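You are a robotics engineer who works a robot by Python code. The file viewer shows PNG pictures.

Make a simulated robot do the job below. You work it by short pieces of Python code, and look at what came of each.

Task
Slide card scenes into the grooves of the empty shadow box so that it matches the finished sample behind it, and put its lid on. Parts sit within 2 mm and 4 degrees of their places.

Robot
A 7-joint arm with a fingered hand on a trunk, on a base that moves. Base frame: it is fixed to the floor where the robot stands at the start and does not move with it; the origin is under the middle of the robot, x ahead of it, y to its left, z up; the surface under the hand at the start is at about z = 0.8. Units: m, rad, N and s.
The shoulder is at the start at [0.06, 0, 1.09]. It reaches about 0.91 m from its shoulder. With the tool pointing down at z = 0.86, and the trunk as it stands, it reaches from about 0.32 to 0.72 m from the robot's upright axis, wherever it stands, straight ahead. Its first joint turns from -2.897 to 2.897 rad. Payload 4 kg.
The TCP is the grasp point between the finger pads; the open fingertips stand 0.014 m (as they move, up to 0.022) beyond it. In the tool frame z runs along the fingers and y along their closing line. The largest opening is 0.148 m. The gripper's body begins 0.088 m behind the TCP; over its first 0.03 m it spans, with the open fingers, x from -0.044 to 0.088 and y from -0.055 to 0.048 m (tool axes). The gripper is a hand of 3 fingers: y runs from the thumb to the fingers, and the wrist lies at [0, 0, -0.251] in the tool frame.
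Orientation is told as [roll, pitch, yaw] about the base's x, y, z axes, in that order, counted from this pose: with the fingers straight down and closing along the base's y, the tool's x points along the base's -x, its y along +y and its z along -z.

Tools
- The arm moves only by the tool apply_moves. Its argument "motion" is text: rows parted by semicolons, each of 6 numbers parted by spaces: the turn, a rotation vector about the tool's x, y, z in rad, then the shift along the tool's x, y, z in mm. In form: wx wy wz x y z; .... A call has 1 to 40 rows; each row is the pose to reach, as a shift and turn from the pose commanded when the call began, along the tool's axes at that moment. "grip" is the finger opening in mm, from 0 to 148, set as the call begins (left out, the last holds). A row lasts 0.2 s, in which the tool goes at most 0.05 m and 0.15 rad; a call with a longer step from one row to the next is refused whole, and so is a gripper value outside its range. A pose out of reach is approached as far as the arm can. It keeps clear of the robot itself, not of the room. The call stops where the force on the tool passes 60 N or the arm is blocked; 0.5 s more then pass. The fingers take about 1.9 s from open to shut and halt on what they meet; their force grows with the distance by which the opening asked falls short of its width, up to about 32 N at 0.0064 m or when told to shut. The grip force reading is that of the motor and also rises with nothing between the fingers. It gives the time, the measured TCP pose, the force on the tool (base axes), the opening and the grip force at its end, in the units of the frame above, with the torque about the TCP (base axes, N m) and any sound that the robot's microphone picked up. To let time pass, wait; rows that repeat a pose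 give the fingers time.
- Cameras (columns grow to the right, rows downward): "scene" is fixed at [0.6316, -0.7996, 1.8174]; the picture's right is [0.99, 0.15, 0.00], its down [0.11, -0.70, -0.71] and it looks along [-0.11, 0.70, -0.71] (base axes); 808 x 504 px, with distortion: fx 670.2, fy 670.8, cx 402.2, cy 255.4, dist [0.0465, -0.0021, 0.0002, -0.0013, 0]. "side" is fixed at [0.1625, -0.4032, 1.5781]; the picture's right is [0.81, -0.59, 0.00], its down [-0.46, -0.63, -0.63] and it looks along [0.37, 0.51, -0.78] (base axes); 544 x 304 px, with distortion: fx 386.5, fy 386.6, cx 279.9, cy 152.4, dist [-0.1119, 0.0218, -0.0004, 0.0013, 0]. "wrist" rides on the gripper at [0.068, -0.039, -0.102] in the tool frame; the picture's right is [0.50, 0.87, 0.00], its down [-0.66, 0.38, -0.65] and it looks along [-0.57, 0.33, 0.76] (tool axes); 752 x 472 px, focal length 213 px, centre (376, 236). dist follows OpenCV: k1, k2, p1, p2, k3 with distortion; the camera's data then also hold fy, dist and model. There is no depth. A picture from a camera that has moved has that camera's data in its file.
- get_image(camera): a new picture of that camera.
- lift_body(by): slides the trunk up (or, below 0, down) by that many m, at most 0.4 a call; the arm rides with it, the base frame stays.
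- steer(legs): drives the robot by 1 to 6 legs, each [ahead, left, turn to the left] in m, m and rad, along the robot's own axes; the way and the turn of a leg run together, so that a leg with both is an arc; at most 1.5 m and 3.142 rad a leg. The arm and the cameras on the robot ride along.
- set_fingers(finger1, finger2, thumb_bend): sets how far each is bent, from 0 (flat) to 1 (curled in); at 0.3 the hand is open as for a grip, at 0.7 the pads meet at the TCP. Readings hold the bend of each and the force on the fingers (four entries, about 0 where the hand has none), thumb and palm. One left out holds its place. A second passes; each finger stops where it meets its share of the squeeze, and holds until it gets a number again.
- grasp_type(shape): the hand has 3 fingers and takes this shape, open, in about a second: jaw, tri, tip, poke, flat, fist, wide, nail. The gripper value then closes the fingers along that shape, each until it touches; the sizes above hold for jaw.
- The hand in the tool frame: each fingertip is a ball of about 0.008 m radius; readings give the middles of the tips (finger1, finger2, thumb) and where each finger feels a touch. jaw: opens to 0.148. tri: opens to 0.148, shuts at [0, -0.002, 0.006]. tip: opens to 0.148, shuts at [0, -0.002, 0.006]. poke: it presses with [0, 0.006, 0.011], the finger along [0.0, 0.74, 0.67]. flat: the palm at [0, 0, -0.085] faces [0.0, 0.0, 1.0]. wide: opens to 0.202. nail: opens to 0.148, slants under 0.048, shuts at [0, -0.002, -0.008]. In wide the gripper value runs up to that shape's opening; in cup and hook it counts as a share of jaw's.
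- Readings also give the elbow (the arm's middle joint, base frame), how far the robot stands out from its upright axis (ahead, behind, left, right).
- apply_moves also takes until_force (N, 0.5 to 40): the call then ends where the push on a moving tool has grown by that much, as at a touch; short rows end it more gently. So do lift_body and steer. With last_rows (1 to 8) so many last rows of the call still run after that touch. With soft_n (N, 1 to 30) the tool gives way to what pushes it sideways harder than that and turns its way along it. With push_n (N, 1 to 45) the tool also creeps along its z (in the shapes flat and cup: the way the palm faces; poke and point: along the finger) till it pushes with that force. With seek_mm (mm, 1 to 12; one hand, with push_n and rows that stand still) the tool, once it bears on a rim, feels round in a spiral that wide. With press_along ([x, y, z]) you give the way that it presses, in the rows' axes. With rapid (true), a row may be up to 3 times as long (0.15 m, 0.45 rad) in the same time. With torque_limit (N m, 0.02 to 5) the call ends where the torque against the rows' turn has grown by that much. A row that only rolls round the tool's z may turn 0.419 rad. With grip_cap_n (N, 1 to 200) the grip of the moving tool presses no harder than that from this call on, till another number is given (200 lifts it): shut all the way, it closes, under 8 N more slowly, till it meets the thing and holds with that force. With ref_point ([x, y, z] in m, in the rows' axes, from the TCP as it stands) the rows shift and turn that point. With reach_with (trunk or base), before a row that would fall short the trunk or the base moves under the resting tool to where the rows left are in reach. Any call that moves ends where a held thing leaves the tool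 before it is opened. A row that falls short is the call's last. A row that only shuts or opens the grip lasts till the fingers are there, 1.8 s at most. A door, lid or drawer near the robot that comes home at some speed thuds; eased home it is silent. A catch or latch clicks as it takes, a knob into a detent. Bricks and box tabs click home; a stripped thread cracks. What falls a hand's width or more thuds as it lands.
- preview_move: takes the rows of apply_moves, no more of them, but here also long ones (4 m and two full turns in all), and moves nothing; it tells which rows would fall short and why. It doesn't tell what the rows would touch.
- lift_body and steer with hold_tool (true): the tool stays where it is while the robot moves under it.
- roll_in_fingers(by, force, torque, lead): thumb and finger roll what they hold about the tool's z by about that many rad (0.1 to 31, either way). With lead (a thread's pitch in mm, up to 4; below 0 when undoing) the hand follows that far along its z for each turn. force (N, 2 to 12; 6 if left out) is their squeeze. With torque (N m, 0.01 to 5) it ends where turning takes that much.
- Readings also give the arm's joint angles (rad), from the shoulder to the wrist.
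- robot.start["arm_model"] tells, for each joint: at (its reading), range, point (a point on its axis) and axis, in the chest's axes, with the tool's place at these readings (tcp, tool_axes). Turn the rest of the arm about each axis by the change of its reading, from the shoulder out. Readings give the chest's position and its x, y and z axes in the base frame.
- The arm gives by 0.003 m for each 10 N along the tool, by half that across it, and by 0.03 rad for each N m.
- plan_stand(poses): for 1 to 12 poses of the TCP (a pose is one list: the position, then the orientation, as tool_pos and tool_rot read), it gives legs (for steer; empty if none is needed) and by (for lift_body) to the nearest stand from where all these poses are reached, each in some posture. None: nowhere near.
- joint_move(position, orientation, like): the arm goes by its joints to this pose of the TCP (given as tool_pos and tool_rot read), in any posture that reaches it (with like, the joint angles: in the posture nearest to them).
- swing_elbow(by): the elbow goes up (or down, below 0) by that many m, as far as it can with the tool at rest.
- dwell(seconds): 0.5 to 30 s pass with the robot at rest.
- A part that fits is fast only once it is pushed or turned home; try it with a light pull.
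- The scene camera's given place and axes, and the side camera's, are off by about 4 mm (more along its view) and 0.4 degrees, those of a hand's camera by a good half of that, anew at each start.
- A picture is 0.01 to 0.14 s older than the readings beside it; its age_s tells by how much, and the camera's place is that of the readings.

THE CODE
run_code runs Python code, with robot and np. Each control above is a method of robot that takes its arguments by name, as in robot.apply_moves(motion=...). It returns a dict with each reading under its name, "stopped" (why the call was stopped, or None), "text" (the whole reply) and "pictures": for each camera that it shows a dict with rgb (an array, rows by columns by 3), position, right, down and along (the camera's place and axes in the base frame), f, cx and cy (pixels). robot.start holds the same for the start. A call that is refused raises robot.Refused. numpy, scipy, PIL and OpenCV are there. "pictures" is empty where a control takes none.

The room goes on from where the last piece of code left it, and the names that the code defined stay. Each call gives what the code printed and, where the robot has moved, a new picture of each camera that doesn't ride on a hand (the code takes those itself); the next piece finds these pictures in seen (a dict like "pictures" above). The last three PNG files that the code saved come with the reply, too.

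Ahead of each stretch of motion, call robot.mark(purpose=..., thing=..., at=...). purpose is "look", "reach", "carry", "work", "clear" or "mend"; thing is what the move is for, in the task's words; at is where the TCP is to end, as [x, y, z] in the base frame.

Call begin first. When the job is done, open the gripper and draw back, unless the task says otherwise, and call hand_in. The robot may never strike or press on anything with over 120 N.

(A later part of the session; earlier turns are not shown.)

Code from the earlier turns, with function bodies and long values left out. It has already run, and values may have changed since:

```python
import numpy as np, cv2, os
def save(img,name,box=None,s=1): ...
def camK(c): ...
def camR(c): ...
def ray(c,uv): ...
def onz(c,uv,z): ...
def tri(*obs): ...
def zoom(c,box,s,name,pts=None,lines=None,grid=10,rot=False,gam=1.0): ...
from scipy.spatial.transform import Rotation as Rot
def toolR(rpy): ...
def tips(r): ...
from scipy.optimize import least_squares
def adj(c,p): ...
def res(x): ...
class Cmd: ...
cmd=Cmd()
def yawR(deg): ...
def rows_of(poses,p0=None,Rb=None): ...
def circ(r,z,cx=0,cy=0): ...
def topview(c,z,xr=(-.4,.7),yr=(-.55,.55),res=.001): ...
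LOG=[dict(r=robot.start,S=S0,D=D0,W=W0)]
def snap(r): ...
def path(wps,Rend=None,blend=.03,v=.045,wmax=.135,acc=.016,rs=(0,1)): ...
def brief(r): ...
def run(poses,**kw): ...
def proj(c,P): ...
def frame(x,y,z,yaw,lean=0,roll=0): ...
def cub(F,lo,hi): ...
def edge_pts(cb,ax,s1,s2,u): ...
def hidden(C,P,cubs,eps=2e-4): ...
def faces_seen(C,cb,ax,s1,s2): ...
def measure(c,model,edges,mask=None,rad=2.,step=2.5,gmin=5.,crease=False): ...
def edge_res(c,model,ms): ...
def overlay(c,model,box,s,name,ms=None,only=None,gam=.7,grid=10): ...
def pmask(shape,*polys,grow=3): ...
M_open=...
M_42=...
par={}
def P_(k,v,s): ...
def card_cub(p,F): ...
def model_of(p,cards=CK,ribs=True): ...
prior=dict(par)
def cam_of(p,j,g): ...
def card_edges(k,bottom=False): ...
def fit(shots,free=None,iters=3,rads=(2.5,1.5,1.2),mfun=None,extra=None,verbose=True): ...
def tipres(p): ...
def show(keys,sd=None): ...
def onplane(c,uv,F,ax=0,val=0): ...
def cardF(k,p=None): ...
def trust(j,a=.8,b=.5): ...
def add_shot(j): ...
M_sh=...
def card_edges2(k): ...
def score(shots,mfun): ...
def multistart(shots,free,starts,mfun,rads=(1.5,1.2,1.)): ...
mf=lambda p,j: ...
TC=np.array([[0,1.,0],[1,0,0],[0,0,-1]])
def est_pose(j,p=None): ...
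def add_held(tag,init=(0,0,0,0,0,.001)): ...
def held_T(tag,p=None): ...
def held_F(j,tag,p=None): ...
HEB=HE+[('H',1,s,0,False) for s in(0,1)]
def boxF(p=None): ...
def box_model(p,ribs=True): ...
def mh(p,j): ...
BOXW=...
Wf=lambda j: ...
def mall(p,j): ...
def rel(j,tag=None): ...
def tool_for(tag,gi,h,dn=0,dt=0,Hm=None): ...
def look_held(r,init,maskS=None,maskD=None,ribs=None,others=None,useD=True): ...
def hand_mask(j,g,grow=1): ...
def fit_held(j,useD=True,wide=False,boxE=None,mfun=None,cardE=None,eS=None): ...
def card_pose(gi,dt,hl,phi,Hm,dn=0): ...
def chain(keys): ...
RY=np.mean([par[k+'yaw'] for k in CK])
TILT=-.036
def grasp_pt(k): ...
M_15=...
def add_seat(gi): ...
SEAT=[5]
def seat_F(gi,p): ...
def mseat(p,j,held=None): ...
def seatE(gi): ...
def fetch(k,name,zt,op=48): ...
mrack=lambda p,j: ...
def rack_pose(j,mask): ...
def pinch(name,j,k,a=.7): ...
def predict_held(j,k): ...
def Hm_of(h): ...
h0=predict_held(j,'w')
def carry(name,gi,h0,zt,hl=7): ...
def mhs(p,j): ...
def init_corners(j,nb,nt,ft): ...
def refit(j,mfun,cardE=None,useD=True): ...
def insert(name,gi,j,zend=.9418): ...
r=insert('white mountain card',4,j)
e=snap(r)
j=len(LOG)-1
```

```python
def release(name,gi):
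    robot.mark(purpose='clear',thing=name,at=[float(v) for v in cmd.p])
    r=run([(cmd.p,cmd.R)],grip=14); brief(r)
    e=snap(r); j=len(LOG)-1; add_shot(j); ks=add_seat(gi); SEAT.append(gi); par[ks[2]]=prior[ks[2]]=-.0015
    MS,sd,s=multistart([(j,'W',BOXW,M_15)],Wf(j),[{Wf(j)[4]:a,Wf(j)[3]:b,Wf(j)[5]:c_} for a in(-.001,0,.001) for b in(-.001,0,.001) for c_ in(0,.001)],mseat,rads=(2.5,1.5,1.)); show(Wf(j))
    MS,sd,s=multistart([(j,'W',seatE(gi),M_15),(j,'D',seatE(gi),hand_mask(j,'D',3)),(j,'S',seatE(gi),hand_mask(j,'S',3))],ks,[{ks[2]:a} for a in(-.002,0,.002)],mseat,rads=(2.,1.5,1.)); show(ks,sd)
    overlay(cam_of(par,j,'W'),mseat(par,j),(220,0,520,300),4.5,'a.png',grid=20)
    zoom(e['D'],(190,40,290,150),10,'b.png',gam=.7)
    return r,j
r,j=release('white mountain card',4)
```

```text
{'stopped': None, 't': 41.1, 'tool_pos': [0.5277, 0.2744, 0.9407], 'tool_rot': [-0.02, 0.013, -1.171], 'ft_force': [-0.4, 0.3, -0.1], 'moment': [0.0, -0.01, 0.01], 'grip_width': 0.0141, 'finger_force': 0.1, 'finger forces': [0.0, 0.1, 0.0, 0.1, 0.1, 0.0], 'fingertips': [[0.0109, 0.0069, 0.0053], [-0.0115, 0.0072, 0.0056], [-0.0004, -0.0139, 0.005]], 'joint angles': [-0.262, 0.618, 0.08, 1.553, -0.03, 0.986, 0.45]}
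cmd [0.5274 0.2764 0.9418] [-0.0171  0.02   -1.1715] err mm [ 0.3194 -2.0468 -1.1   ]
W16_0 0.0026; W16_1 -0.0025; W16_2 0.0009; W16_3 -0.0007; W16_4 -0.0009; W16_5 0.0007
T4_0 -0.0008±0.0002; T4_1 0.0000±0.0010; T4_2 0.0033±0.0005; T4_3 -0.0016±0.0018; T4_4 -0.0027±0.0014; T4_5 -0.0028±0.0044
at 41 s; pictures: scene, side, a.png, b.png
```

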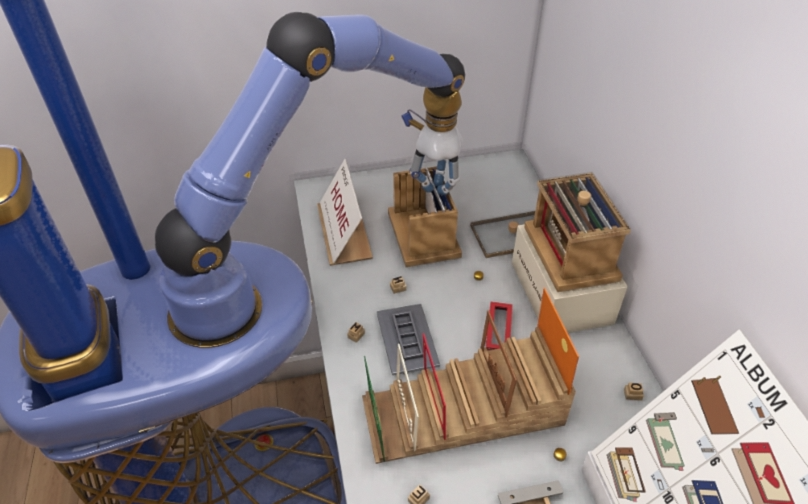

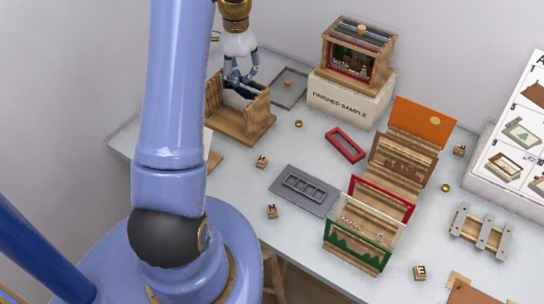

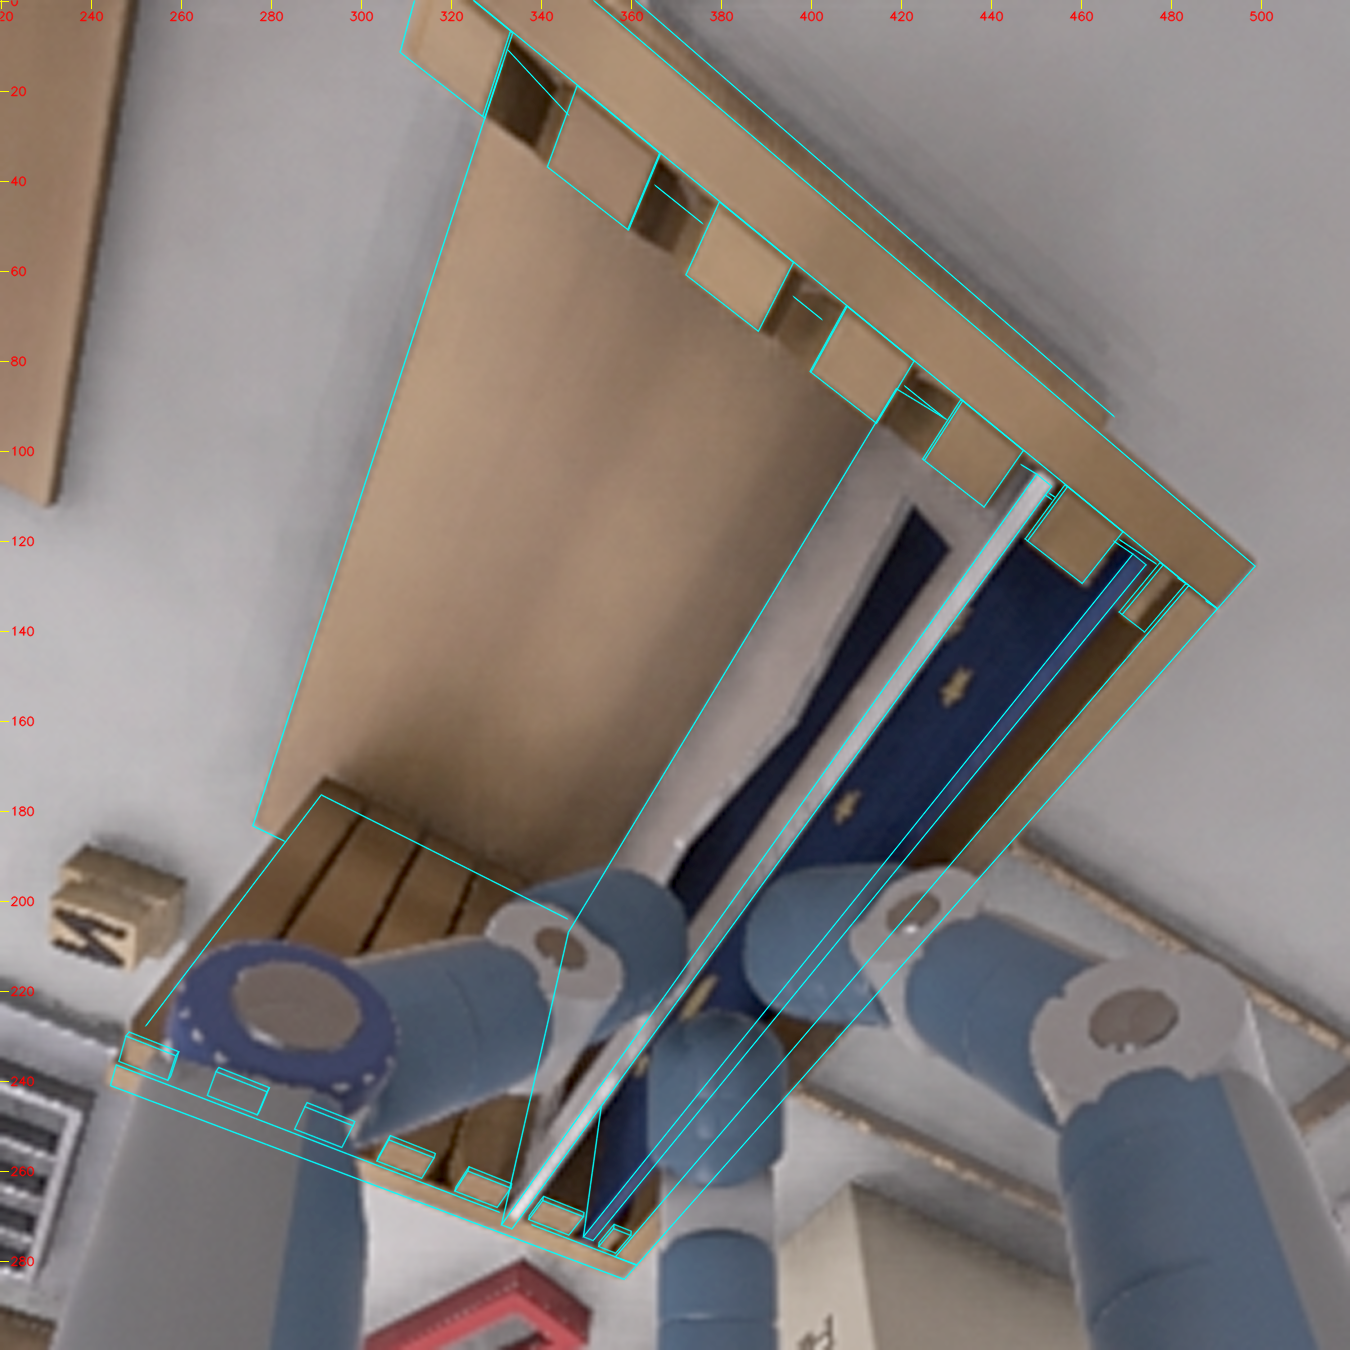

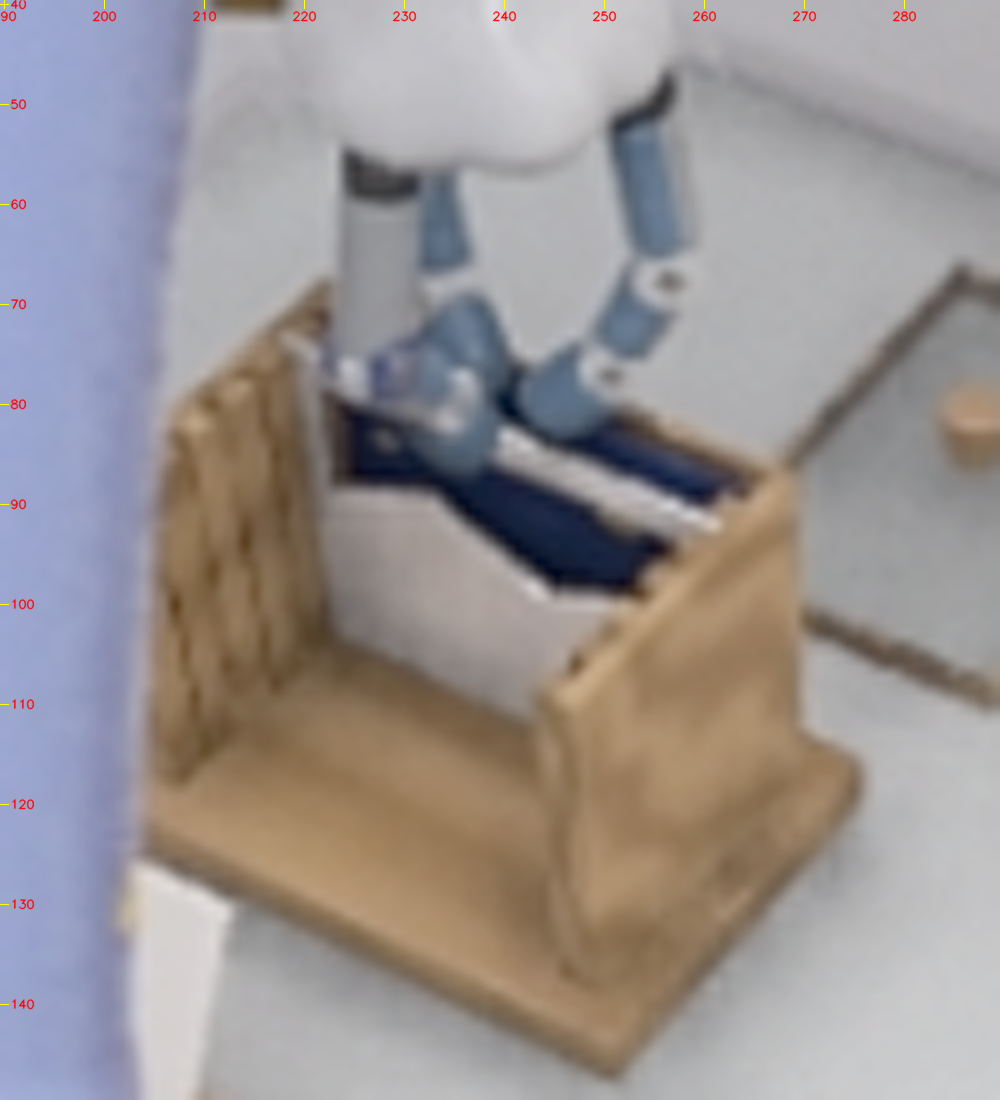

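```python
e=snap(r); j=len(LOG)-1; add_shot(j)
for i in range(6): par['W%d_%d'%(j,i)]=par['W%d_%d'%(j-1,i)]
zoom(e['W'],(305,240,375,295),18,'a.png',gam=.6,grid=5)
zoom(e['S'],(410,160,465,225),18,'b.png',gam=.7,grid=5)
zoom(e['W'],(400,80,505,150),13,'c.png',gam=.6)
```

```text
at 41 s; pictures: a.png, b.png, c.png
```

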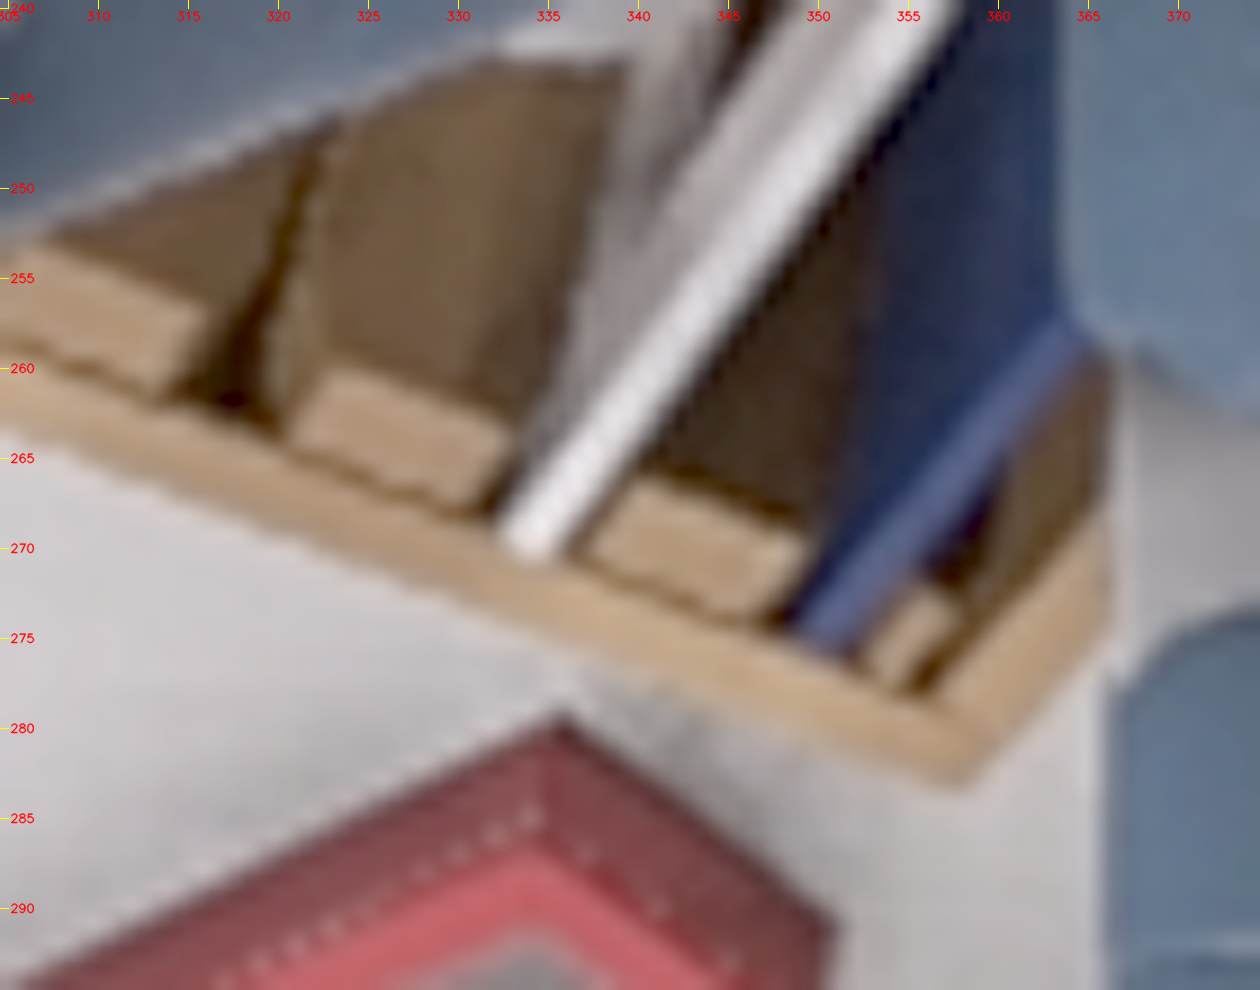

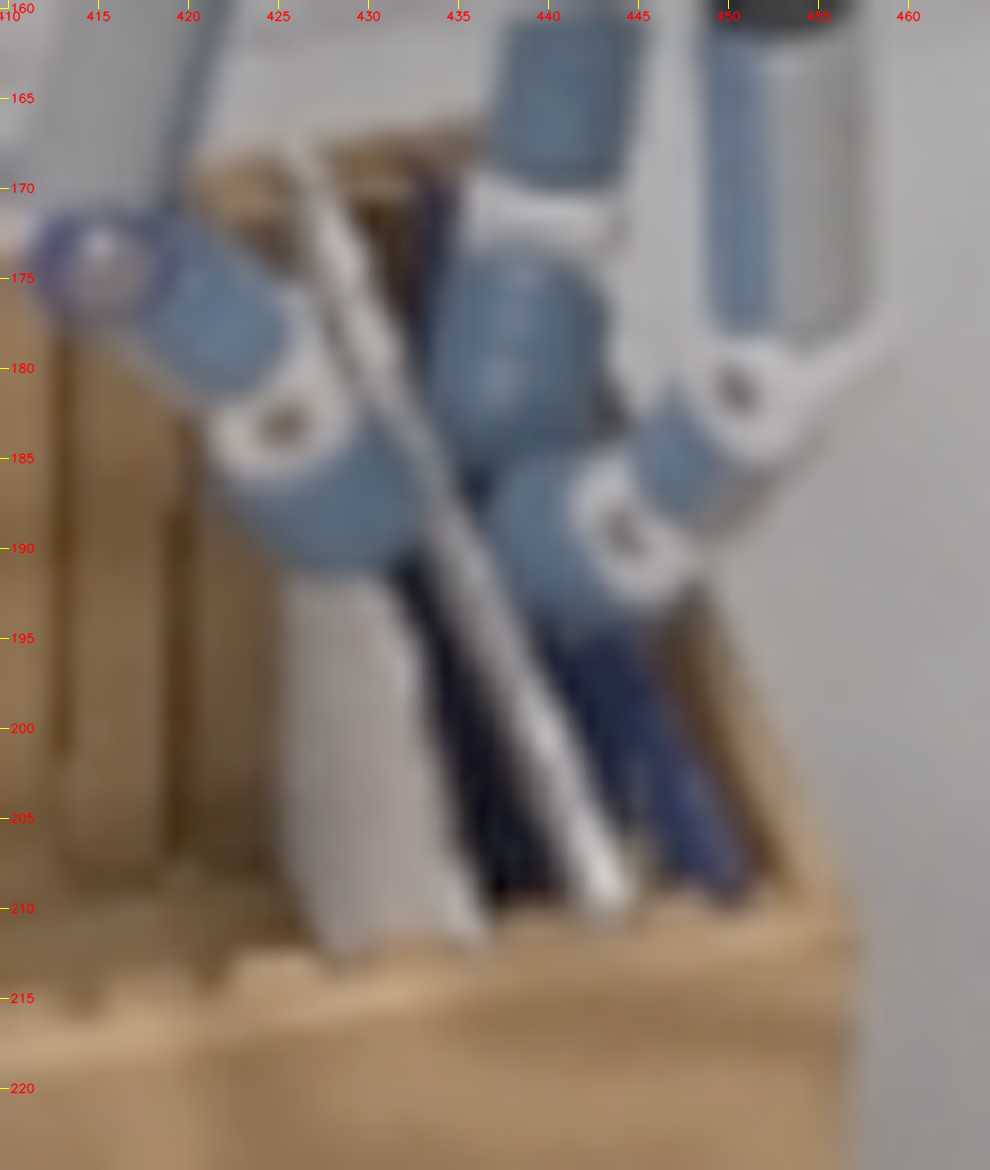

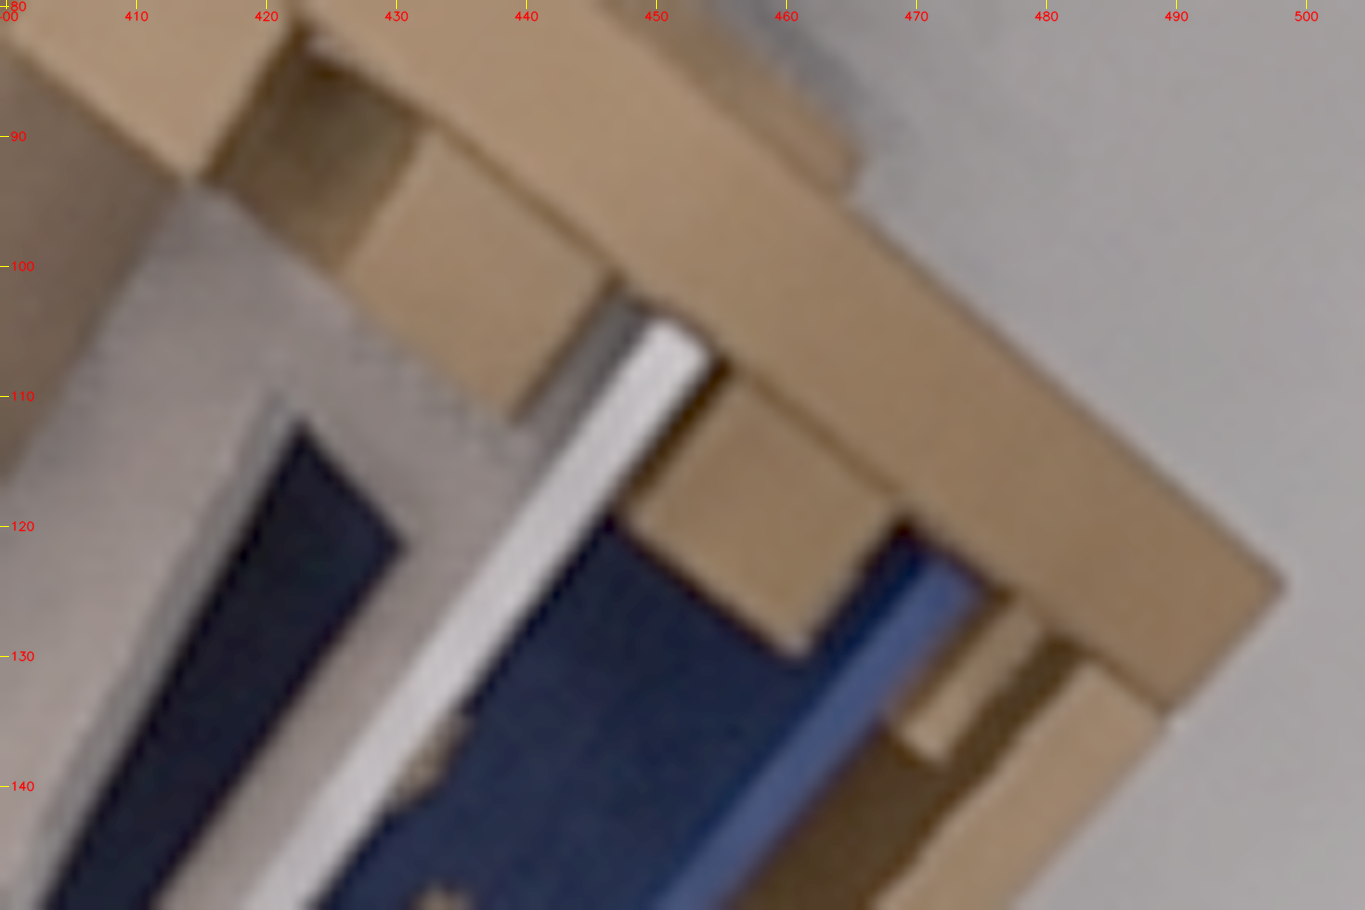

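```python
def profile(c,A,B,dirv,rng,n=25):
    """mean colour along the 3D line A-B as it is shifted by rng (m) along dirv"""
    out=[]
    for s in rng:
        P=A+np.outer(np.linspace(0,1,n),B-A)+s*dirv; u=proj(c,P).astype(np.float32)
        out.append(cv2.remap(c['rgb'].astype(np.float32),u[:,0][None],u[:,1][None],cv2.INTER_CUBIC)[0].mean(0))
    return np.array(out)
def edge_at(c,A,B,dirv,lo,hi):
    rng=np.arange(lo,hi,.00025); pr=profile(c,A,B,dirv,rng); g=np.linalg.norm(pr[6:]-pr[:-6],axis=1); i=g.argmax(); m=g>.7*g[i]
    k=np.arange(len(g)); m&=abs(k-i)<12
    return 1000*(rng[3:-3][m]*g[m]).sum()/g[m].sum(),g[i]
bo,bR=boxF(); Bp=lambda n,t,z:bo+bR@np.array([n,t,z])/1000; up=np.array([0,0,1.])
gn=lambda gi:1000*(par['g0']+gi*par['gp'])
print('blue lower edge, side cam',edge_at(cam_of(par,14,'D'),Bp(gn(5)-1,55,0),Bp(gn(5)-1,5,0),up,-.115,-.092))
print('white lower edge, side cam',edge_at(cam_of(par,17,'D'),Bp(gn(4)-1,55,0),Bp(gn(4)-1,5,0),up,-.115,-.092))
print('back wall foot, side cam',edge_at(cam_of(par,7,'D'),Bp(44,55,0),Bp(44,5,0),up,-.115,-.092))
print('rib foot, wrist',edge_at(cam_of(par,10,'W'),Bp(-45,-64.4,0),Bp(0,-64.4,0),up,-.115,-.095),edge_at(cam_of(par,14,'W'),Bp(-45,-64.4,0),Bp(0,-64.4,0),up,-.115,-.095))
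nn=bR[:,0]
print('blue lower edge n, wrist (z=-104)',edge_at(cam_of(par,10,'W'),Bp(0,55,-104),Bp(0,-30,-104),nn,.030,.042),gn(5)-1.05)
print('white lower edge n, wrist (z=-104)',edge_at(cam_of(par,17,'W'),Bp(0,55,-104),Bp(0,-30,-104),nn,.015,.027),gn(4)-1.05)
print('white top, side cam',edge_at(cam_of(par,17,'D'),Bp(gn(4)+1,-20,0),Bp(gn(4)+1,-55,0),up,-.003,.010),'bar underside',edge_at(cam_of(par,17,'D'),Bp(gn(4)-1,-20,0),Bp(gn(4)-1,-50,0),up,-.018,-.003))
# same bar while it stood in the rack / hung in the hand
o,R=held_F(14,'14'); print('mountain notch in card frame',onplane(cam_of(par,14,'W'),(424.3,120.2),(o,R),0,.001)*1000,onplane(cam_of(par,14,'W'),(434.5,132.2),(o,R),0,-.001)*1000)
print('now in box frame',onplane(cam_of(par,17,'W'),(422.4,112),boxF(),0,(gn(4)+1)/1000)*1000,onplane(cam_of(par,17,'W'),(430.7,121.6),boxF(),0,(gn(4)-1)/1000)*1000)
zoom(LOG[1]['W'],(95,235,200,325),12,'a.png',gam=.6)
zoom(LOG[17]['D'],(205,60,275,120),18,'b.png',gam=.6)
```

```text
blue lower edge, side cam (np.float64(-102.2433567084535), np.float32(22.313385))
white lower edge, side cam (np.float64(-100.87064718075737), np.float32(14.521918))
back wall foot, side cam (np.float64(-104.46499910904362), np.float32(10.185069))
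rib foot, wrist (np.float64(-104.99749455773768), np.float32(10.820972)) (np.float64(-105.22303294270202), np.float32(3.9746706))
blue lower edge n, wrist (z=-104) (np.float64(36.37491793016836), np.float32(64.72609)) 35.95970126513554
white lower edge n, wrist (z=-104) (np.float64(21.366578492710875), np.float32(44.554058)) 21.008848321108527
white top, side cam (np.float64(2.2489143685828394), np.float32(65.80394)) bar underside (np.float64(-8.748585583992831), np.float32(46.718704))
mountain notch in card frame [  1.      57.8703 -46.2636] [ -1.      58.5763 -10.2834]
now in box frame [ 23.0588  58.2753 -46.9802] [21.0588 58.7302 -9.994 ]
at 41 s; pictures: a.png, b.png
```

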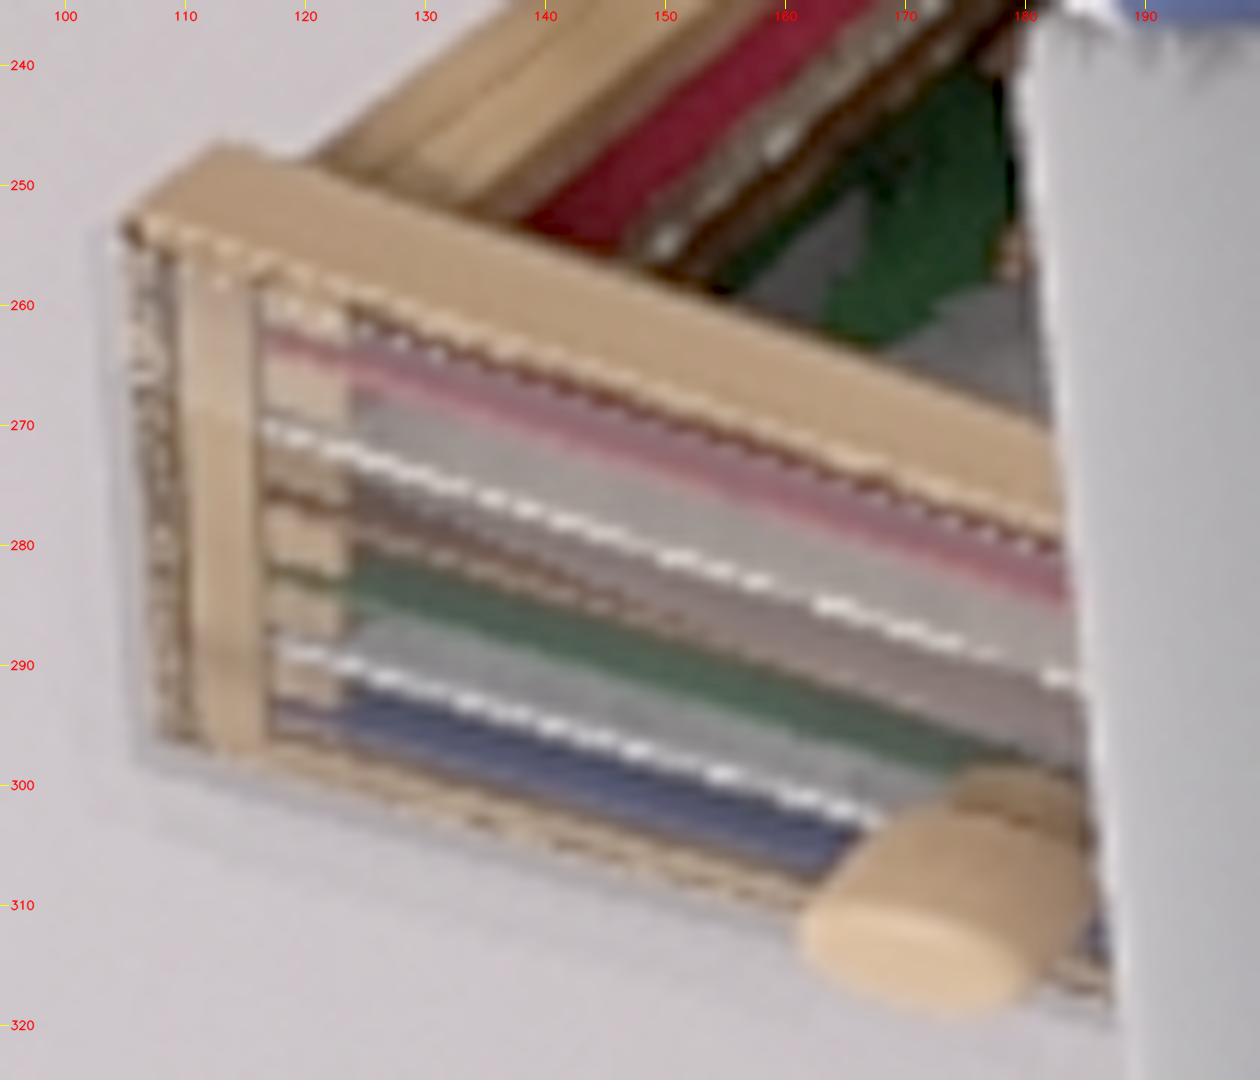

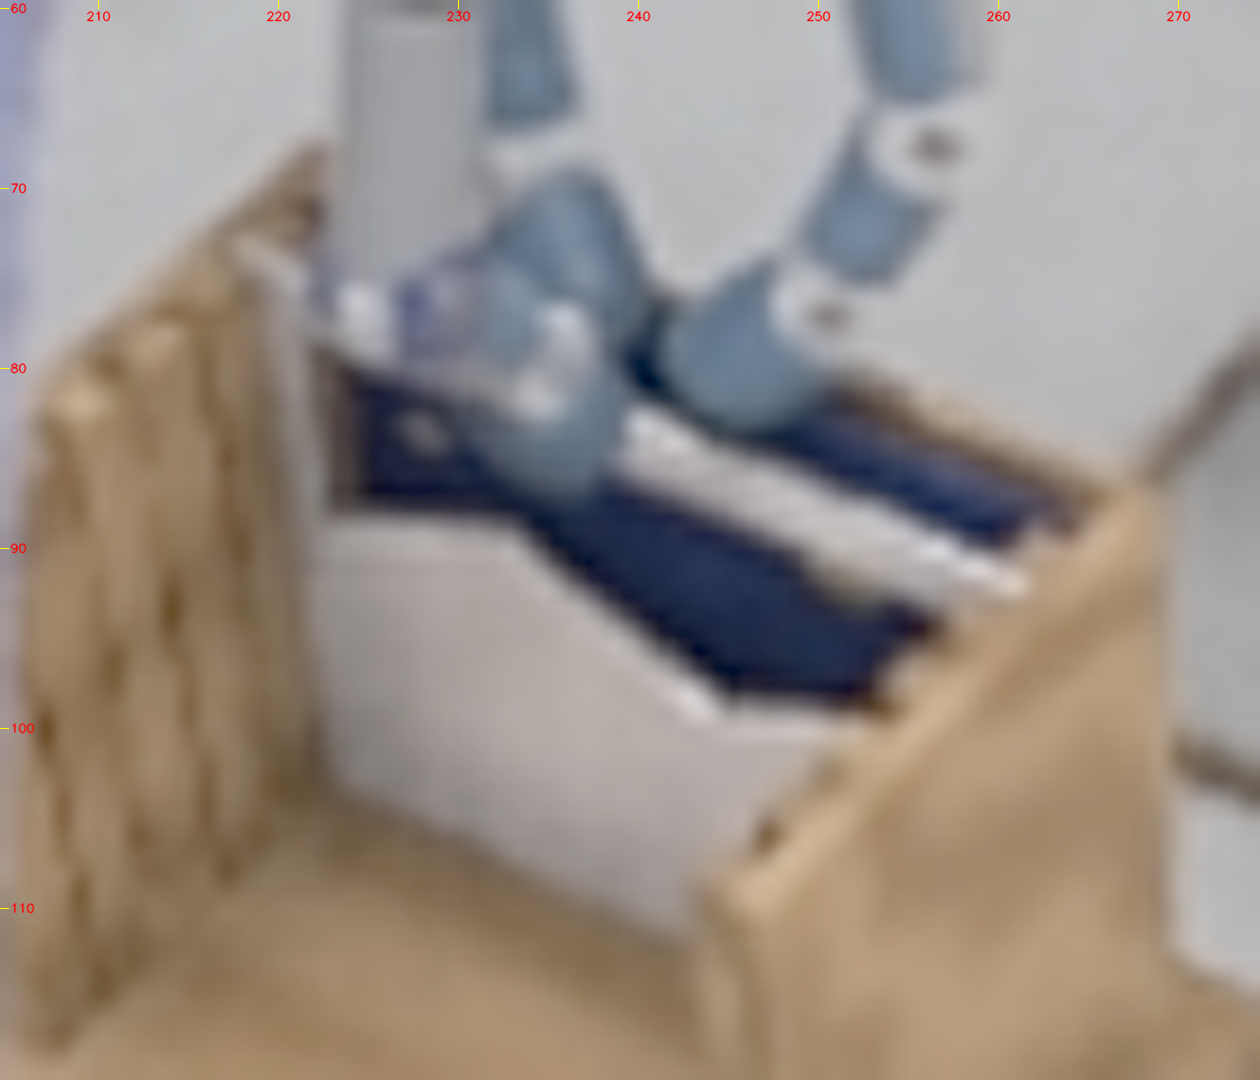

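```python
S_=lambda j:cam_of(par,j,'S'); D_=lambda j:cam_of(par,j,'D'); W_=lambda j:cam_of(par,j,'W')
print('base front right top',tri((S_(0),(557.5,286.5)),(D_(0),(374.8,94.3))))
print('base front left top',tri((S_(0),(524.5,222)),(D_(0),(313.5,70))))
print('knob',tri((S_(0),(584.3,194.5)),(D_(0),(361.5,27)),(W_(0),(317.3,368)),(W_(1),(172,313.5))))
for k,v,s in (('sx',.802,.004),('sy',.140,.004),('sz',1.025,.004),('syaw',par['byaw']-.015,.03)): P_(k,v,s); prior[k]=v
def msample(p,j):
    q=dict(p); q.update(bx=p['sx'],by=p['sy'],bz=p['sz'],byaw=p['syaw']); return box_model(q)
overlay(S_(0),msample(par,0),(520,165,640,295),9,'a.png')
overlay(D_(0),msample(par,0),(305,5,410,105),11,'b.png')
overlay(W_(0),msample(par,0),(270,270,390,380),10,'c.png')
```

```text
base front right top (array([0.774 , 0.0347, 0.9289]), [array([-0.,  0.]), array([-0., -0.])])
base front left top (array([0.7125, 0.1994, 0.9259]), [array([-0. ,  0.1]), array([-0. , -0.1])])
knob (array([0.8007, 0.1399, 1.0556]), [array([0.1, 0.5]), array([-0.5, -0.2]), array([-0.2, -1. ]), array([-1. ,  1.7])])
at 41 s; pictures: a.png, b.png, c.png
```

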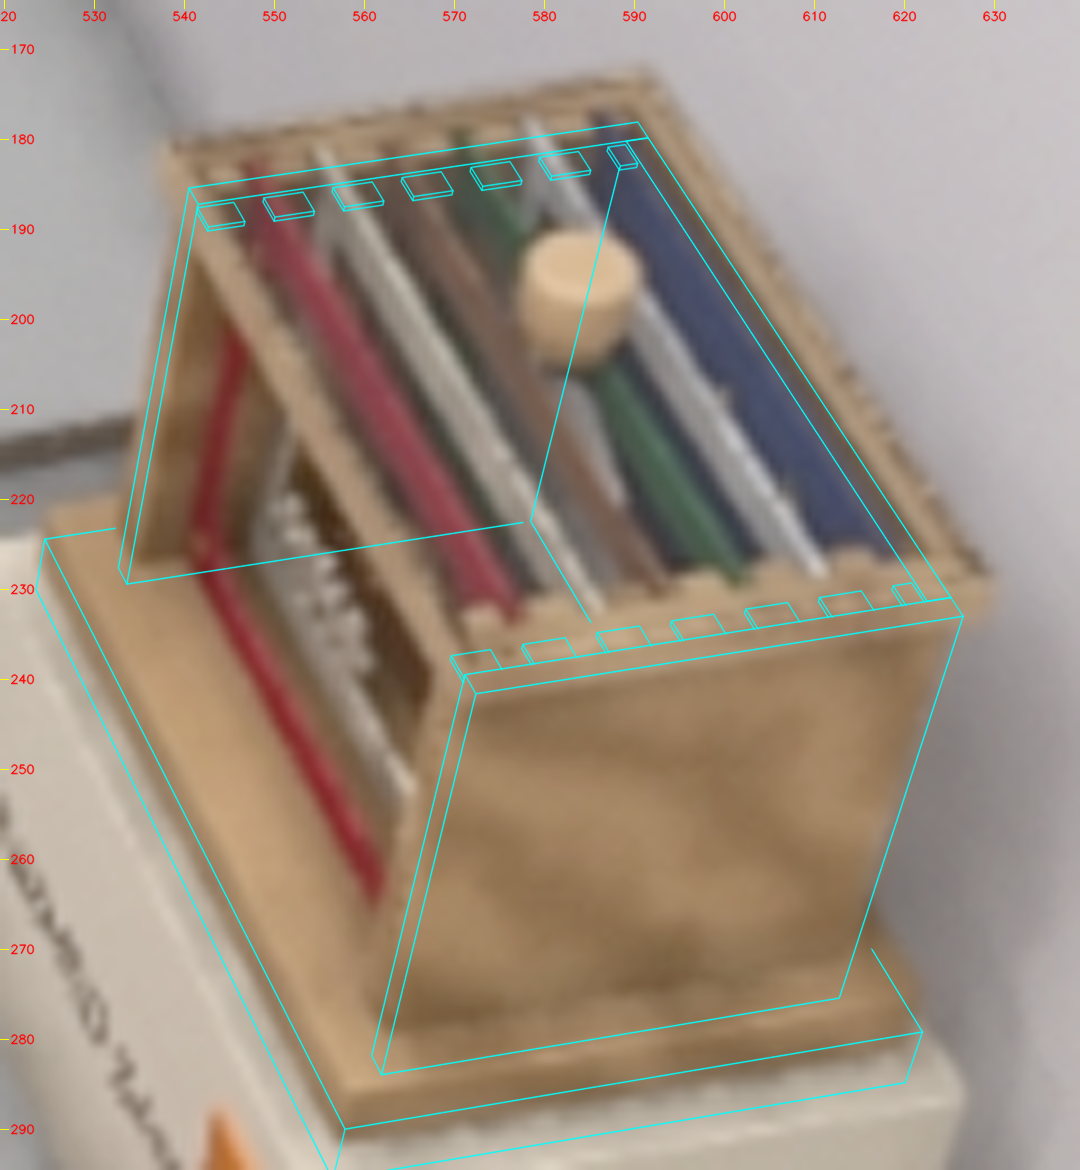

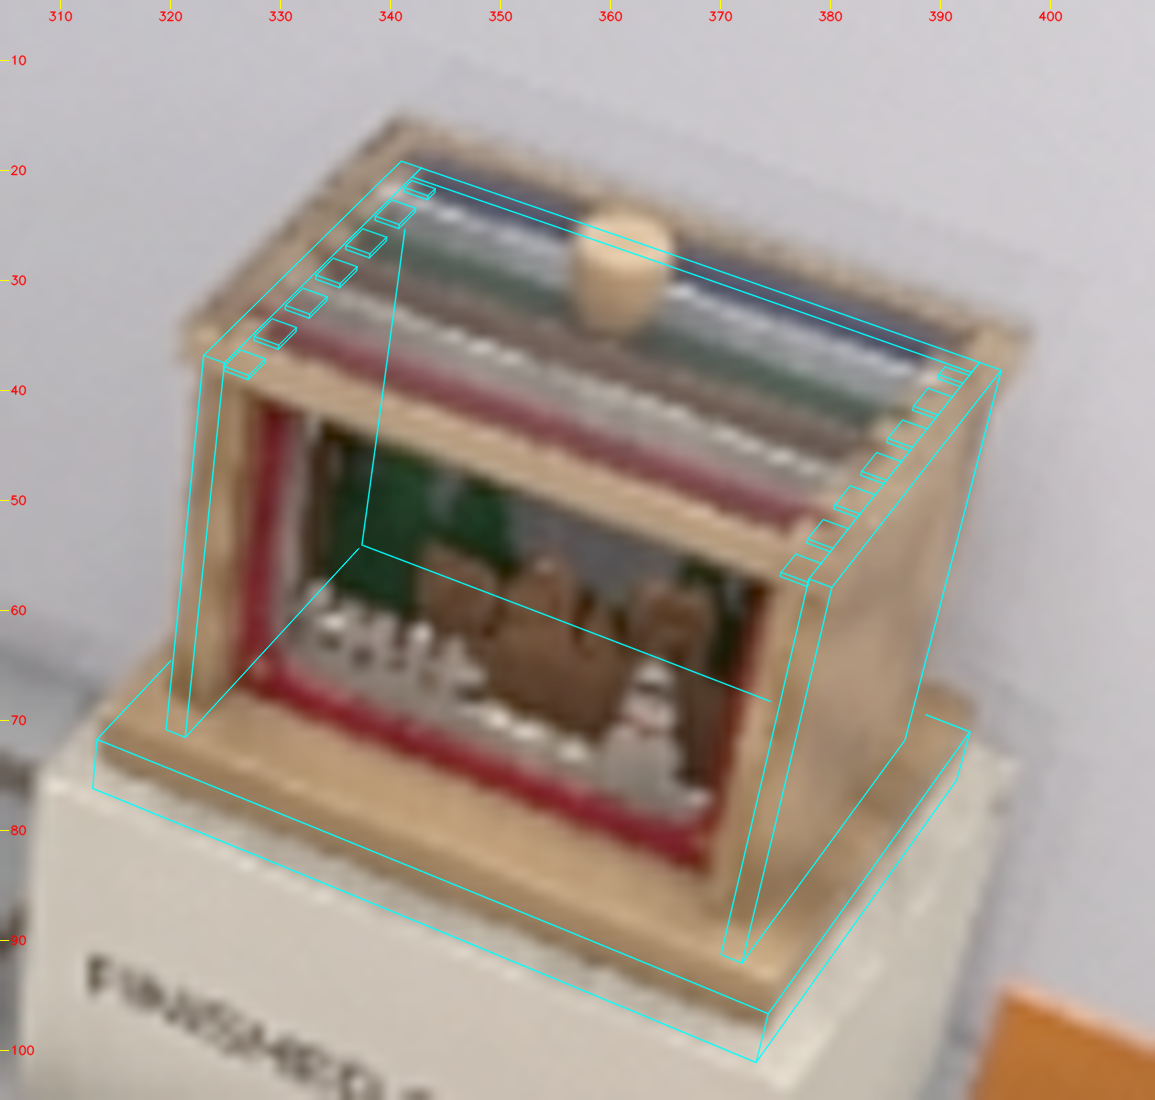

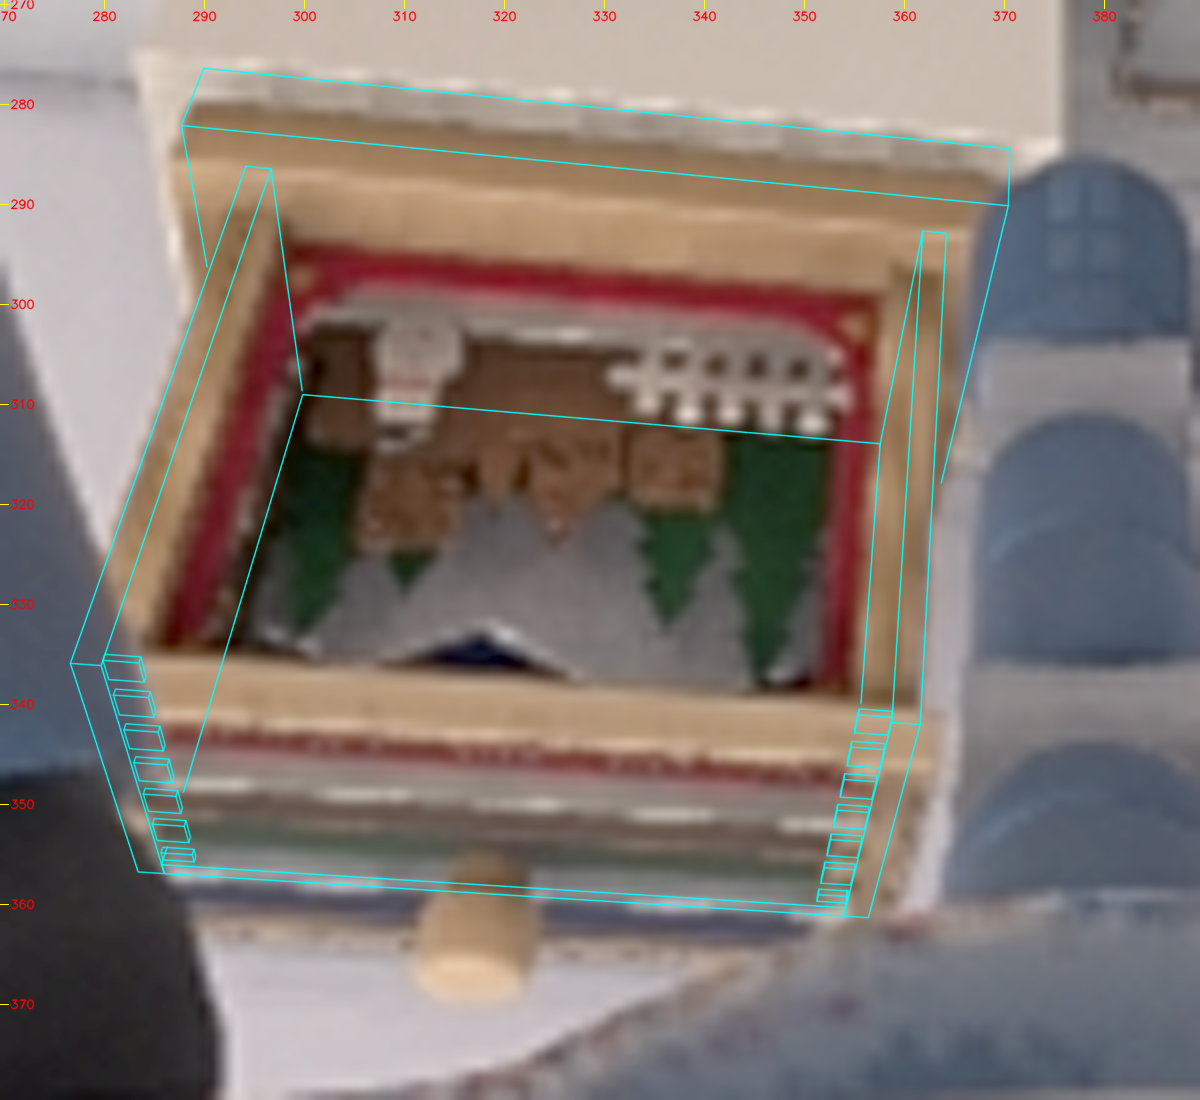

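```python
for k,v,s in (('sx',.8005,.004),('sy',.1395,.004),('sz',1.0335,.004),('syaw',.362,.03),('LW',.160,.004),('LD',.107,.004),('Lt',.003,.003),('Lb',-.007,.003)): P_(k,v,s); prior[k]=v
def sampF(p): return frame(p['sx'],p['sy'],p['sz'],p['syaw'])
def msample(p,j):
    q=dict(p); q.update(bx=p['sx'],by=p['sy'],bz=p['sz'],byaw=p['syaw']); m=box_model(q,ribs=False)
    m['L']=cub(sampF(p),[-p['LD']/2,-p['LW']/2,p['Lb']],[p['LD']/2,p['LW']/2,p['Lt']]); return m
SE=[('Bp',ax,a,b,True) for ax in range(3) for a in(0,1) for b in(0,1)]+[('Bl',2,0,1,False),('Br',2,1,0,False),('Br',2,0,0,False)]+[('L',ax,a,b,False) for ax in range(3) for a in(0,1) for b in(0,1)]
ss=[(0,'S',SE,None),(0,'D',SE,None),(0,'W',SE,M_open),(1,'W',SE,M_open),(2,'W',SE,M_42),(4,'W',SE,M_sh),(5,'W',SE,M_sh)]
fs=['sx','sy','sz','syaw','LW','LD','Lt','Lb']
MS,sd=fit(ss,free=fs,mfun=msample,rads=(2.5,1.5,1.2,1.),iters=4); show(fs,sd)
so,sR=sampF(par); Sp=lambda n,t,z:so+sR@np.array([n,t,z])/1000
for nm,c in (('D',D_(0)),('W0',W_(0))):
    print(nm,'red lower edge',edge_at(c,Sp(gn(0)-1,50,0),Sp(gn(0)-1,-50,0),up,-.112,-.099),'red lower bar top',edge_at(c,Sp(gn(0)+1,40,0),Sp(gn(0)+1,-40,0),up,-.099,-.086))
overlay(S_(0),msample(par,0),(520,165,640,295),9,'a.png')
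overlay(D_(0),msample(par,0),(305,5,410,105),11,'b.png')
overlay(W_(1),msample(par,0),(95,175,310,325),7,'c.png')
```

```text
0 S 254 median px 0.22
0 D 166 median px 0.15
0 W 117 median px 0.09
1 W 182 median px 0.12
2 W 163 median px 0.08
4 W 138 median px 0.13
5 W 83 median px 0.09
sx 0.8010±0.0001; sy 0.1392±0.0000; sz 1.0330±0.0001; syaw 0.3640±0.0006; LW 0.1580±0.0002; LD 0.1055±0.0003; Lt 0.0036±0.0001; Lb -0.0088±0.0001
D red lower edge (np.float64(-102.60568737699906), np.float32(34.954178)) red lower bar top (np.float64(-94.79335482451643), np.float32(16.908432))
W0 red lower edge (np.float64(-103.13443983452669), np.float32(45.2863)) red lower bar top (np.float64(-96.11041832226938), np.float32(33.493004))
at 41 s; pictures: a.png, b.png, c.png
```

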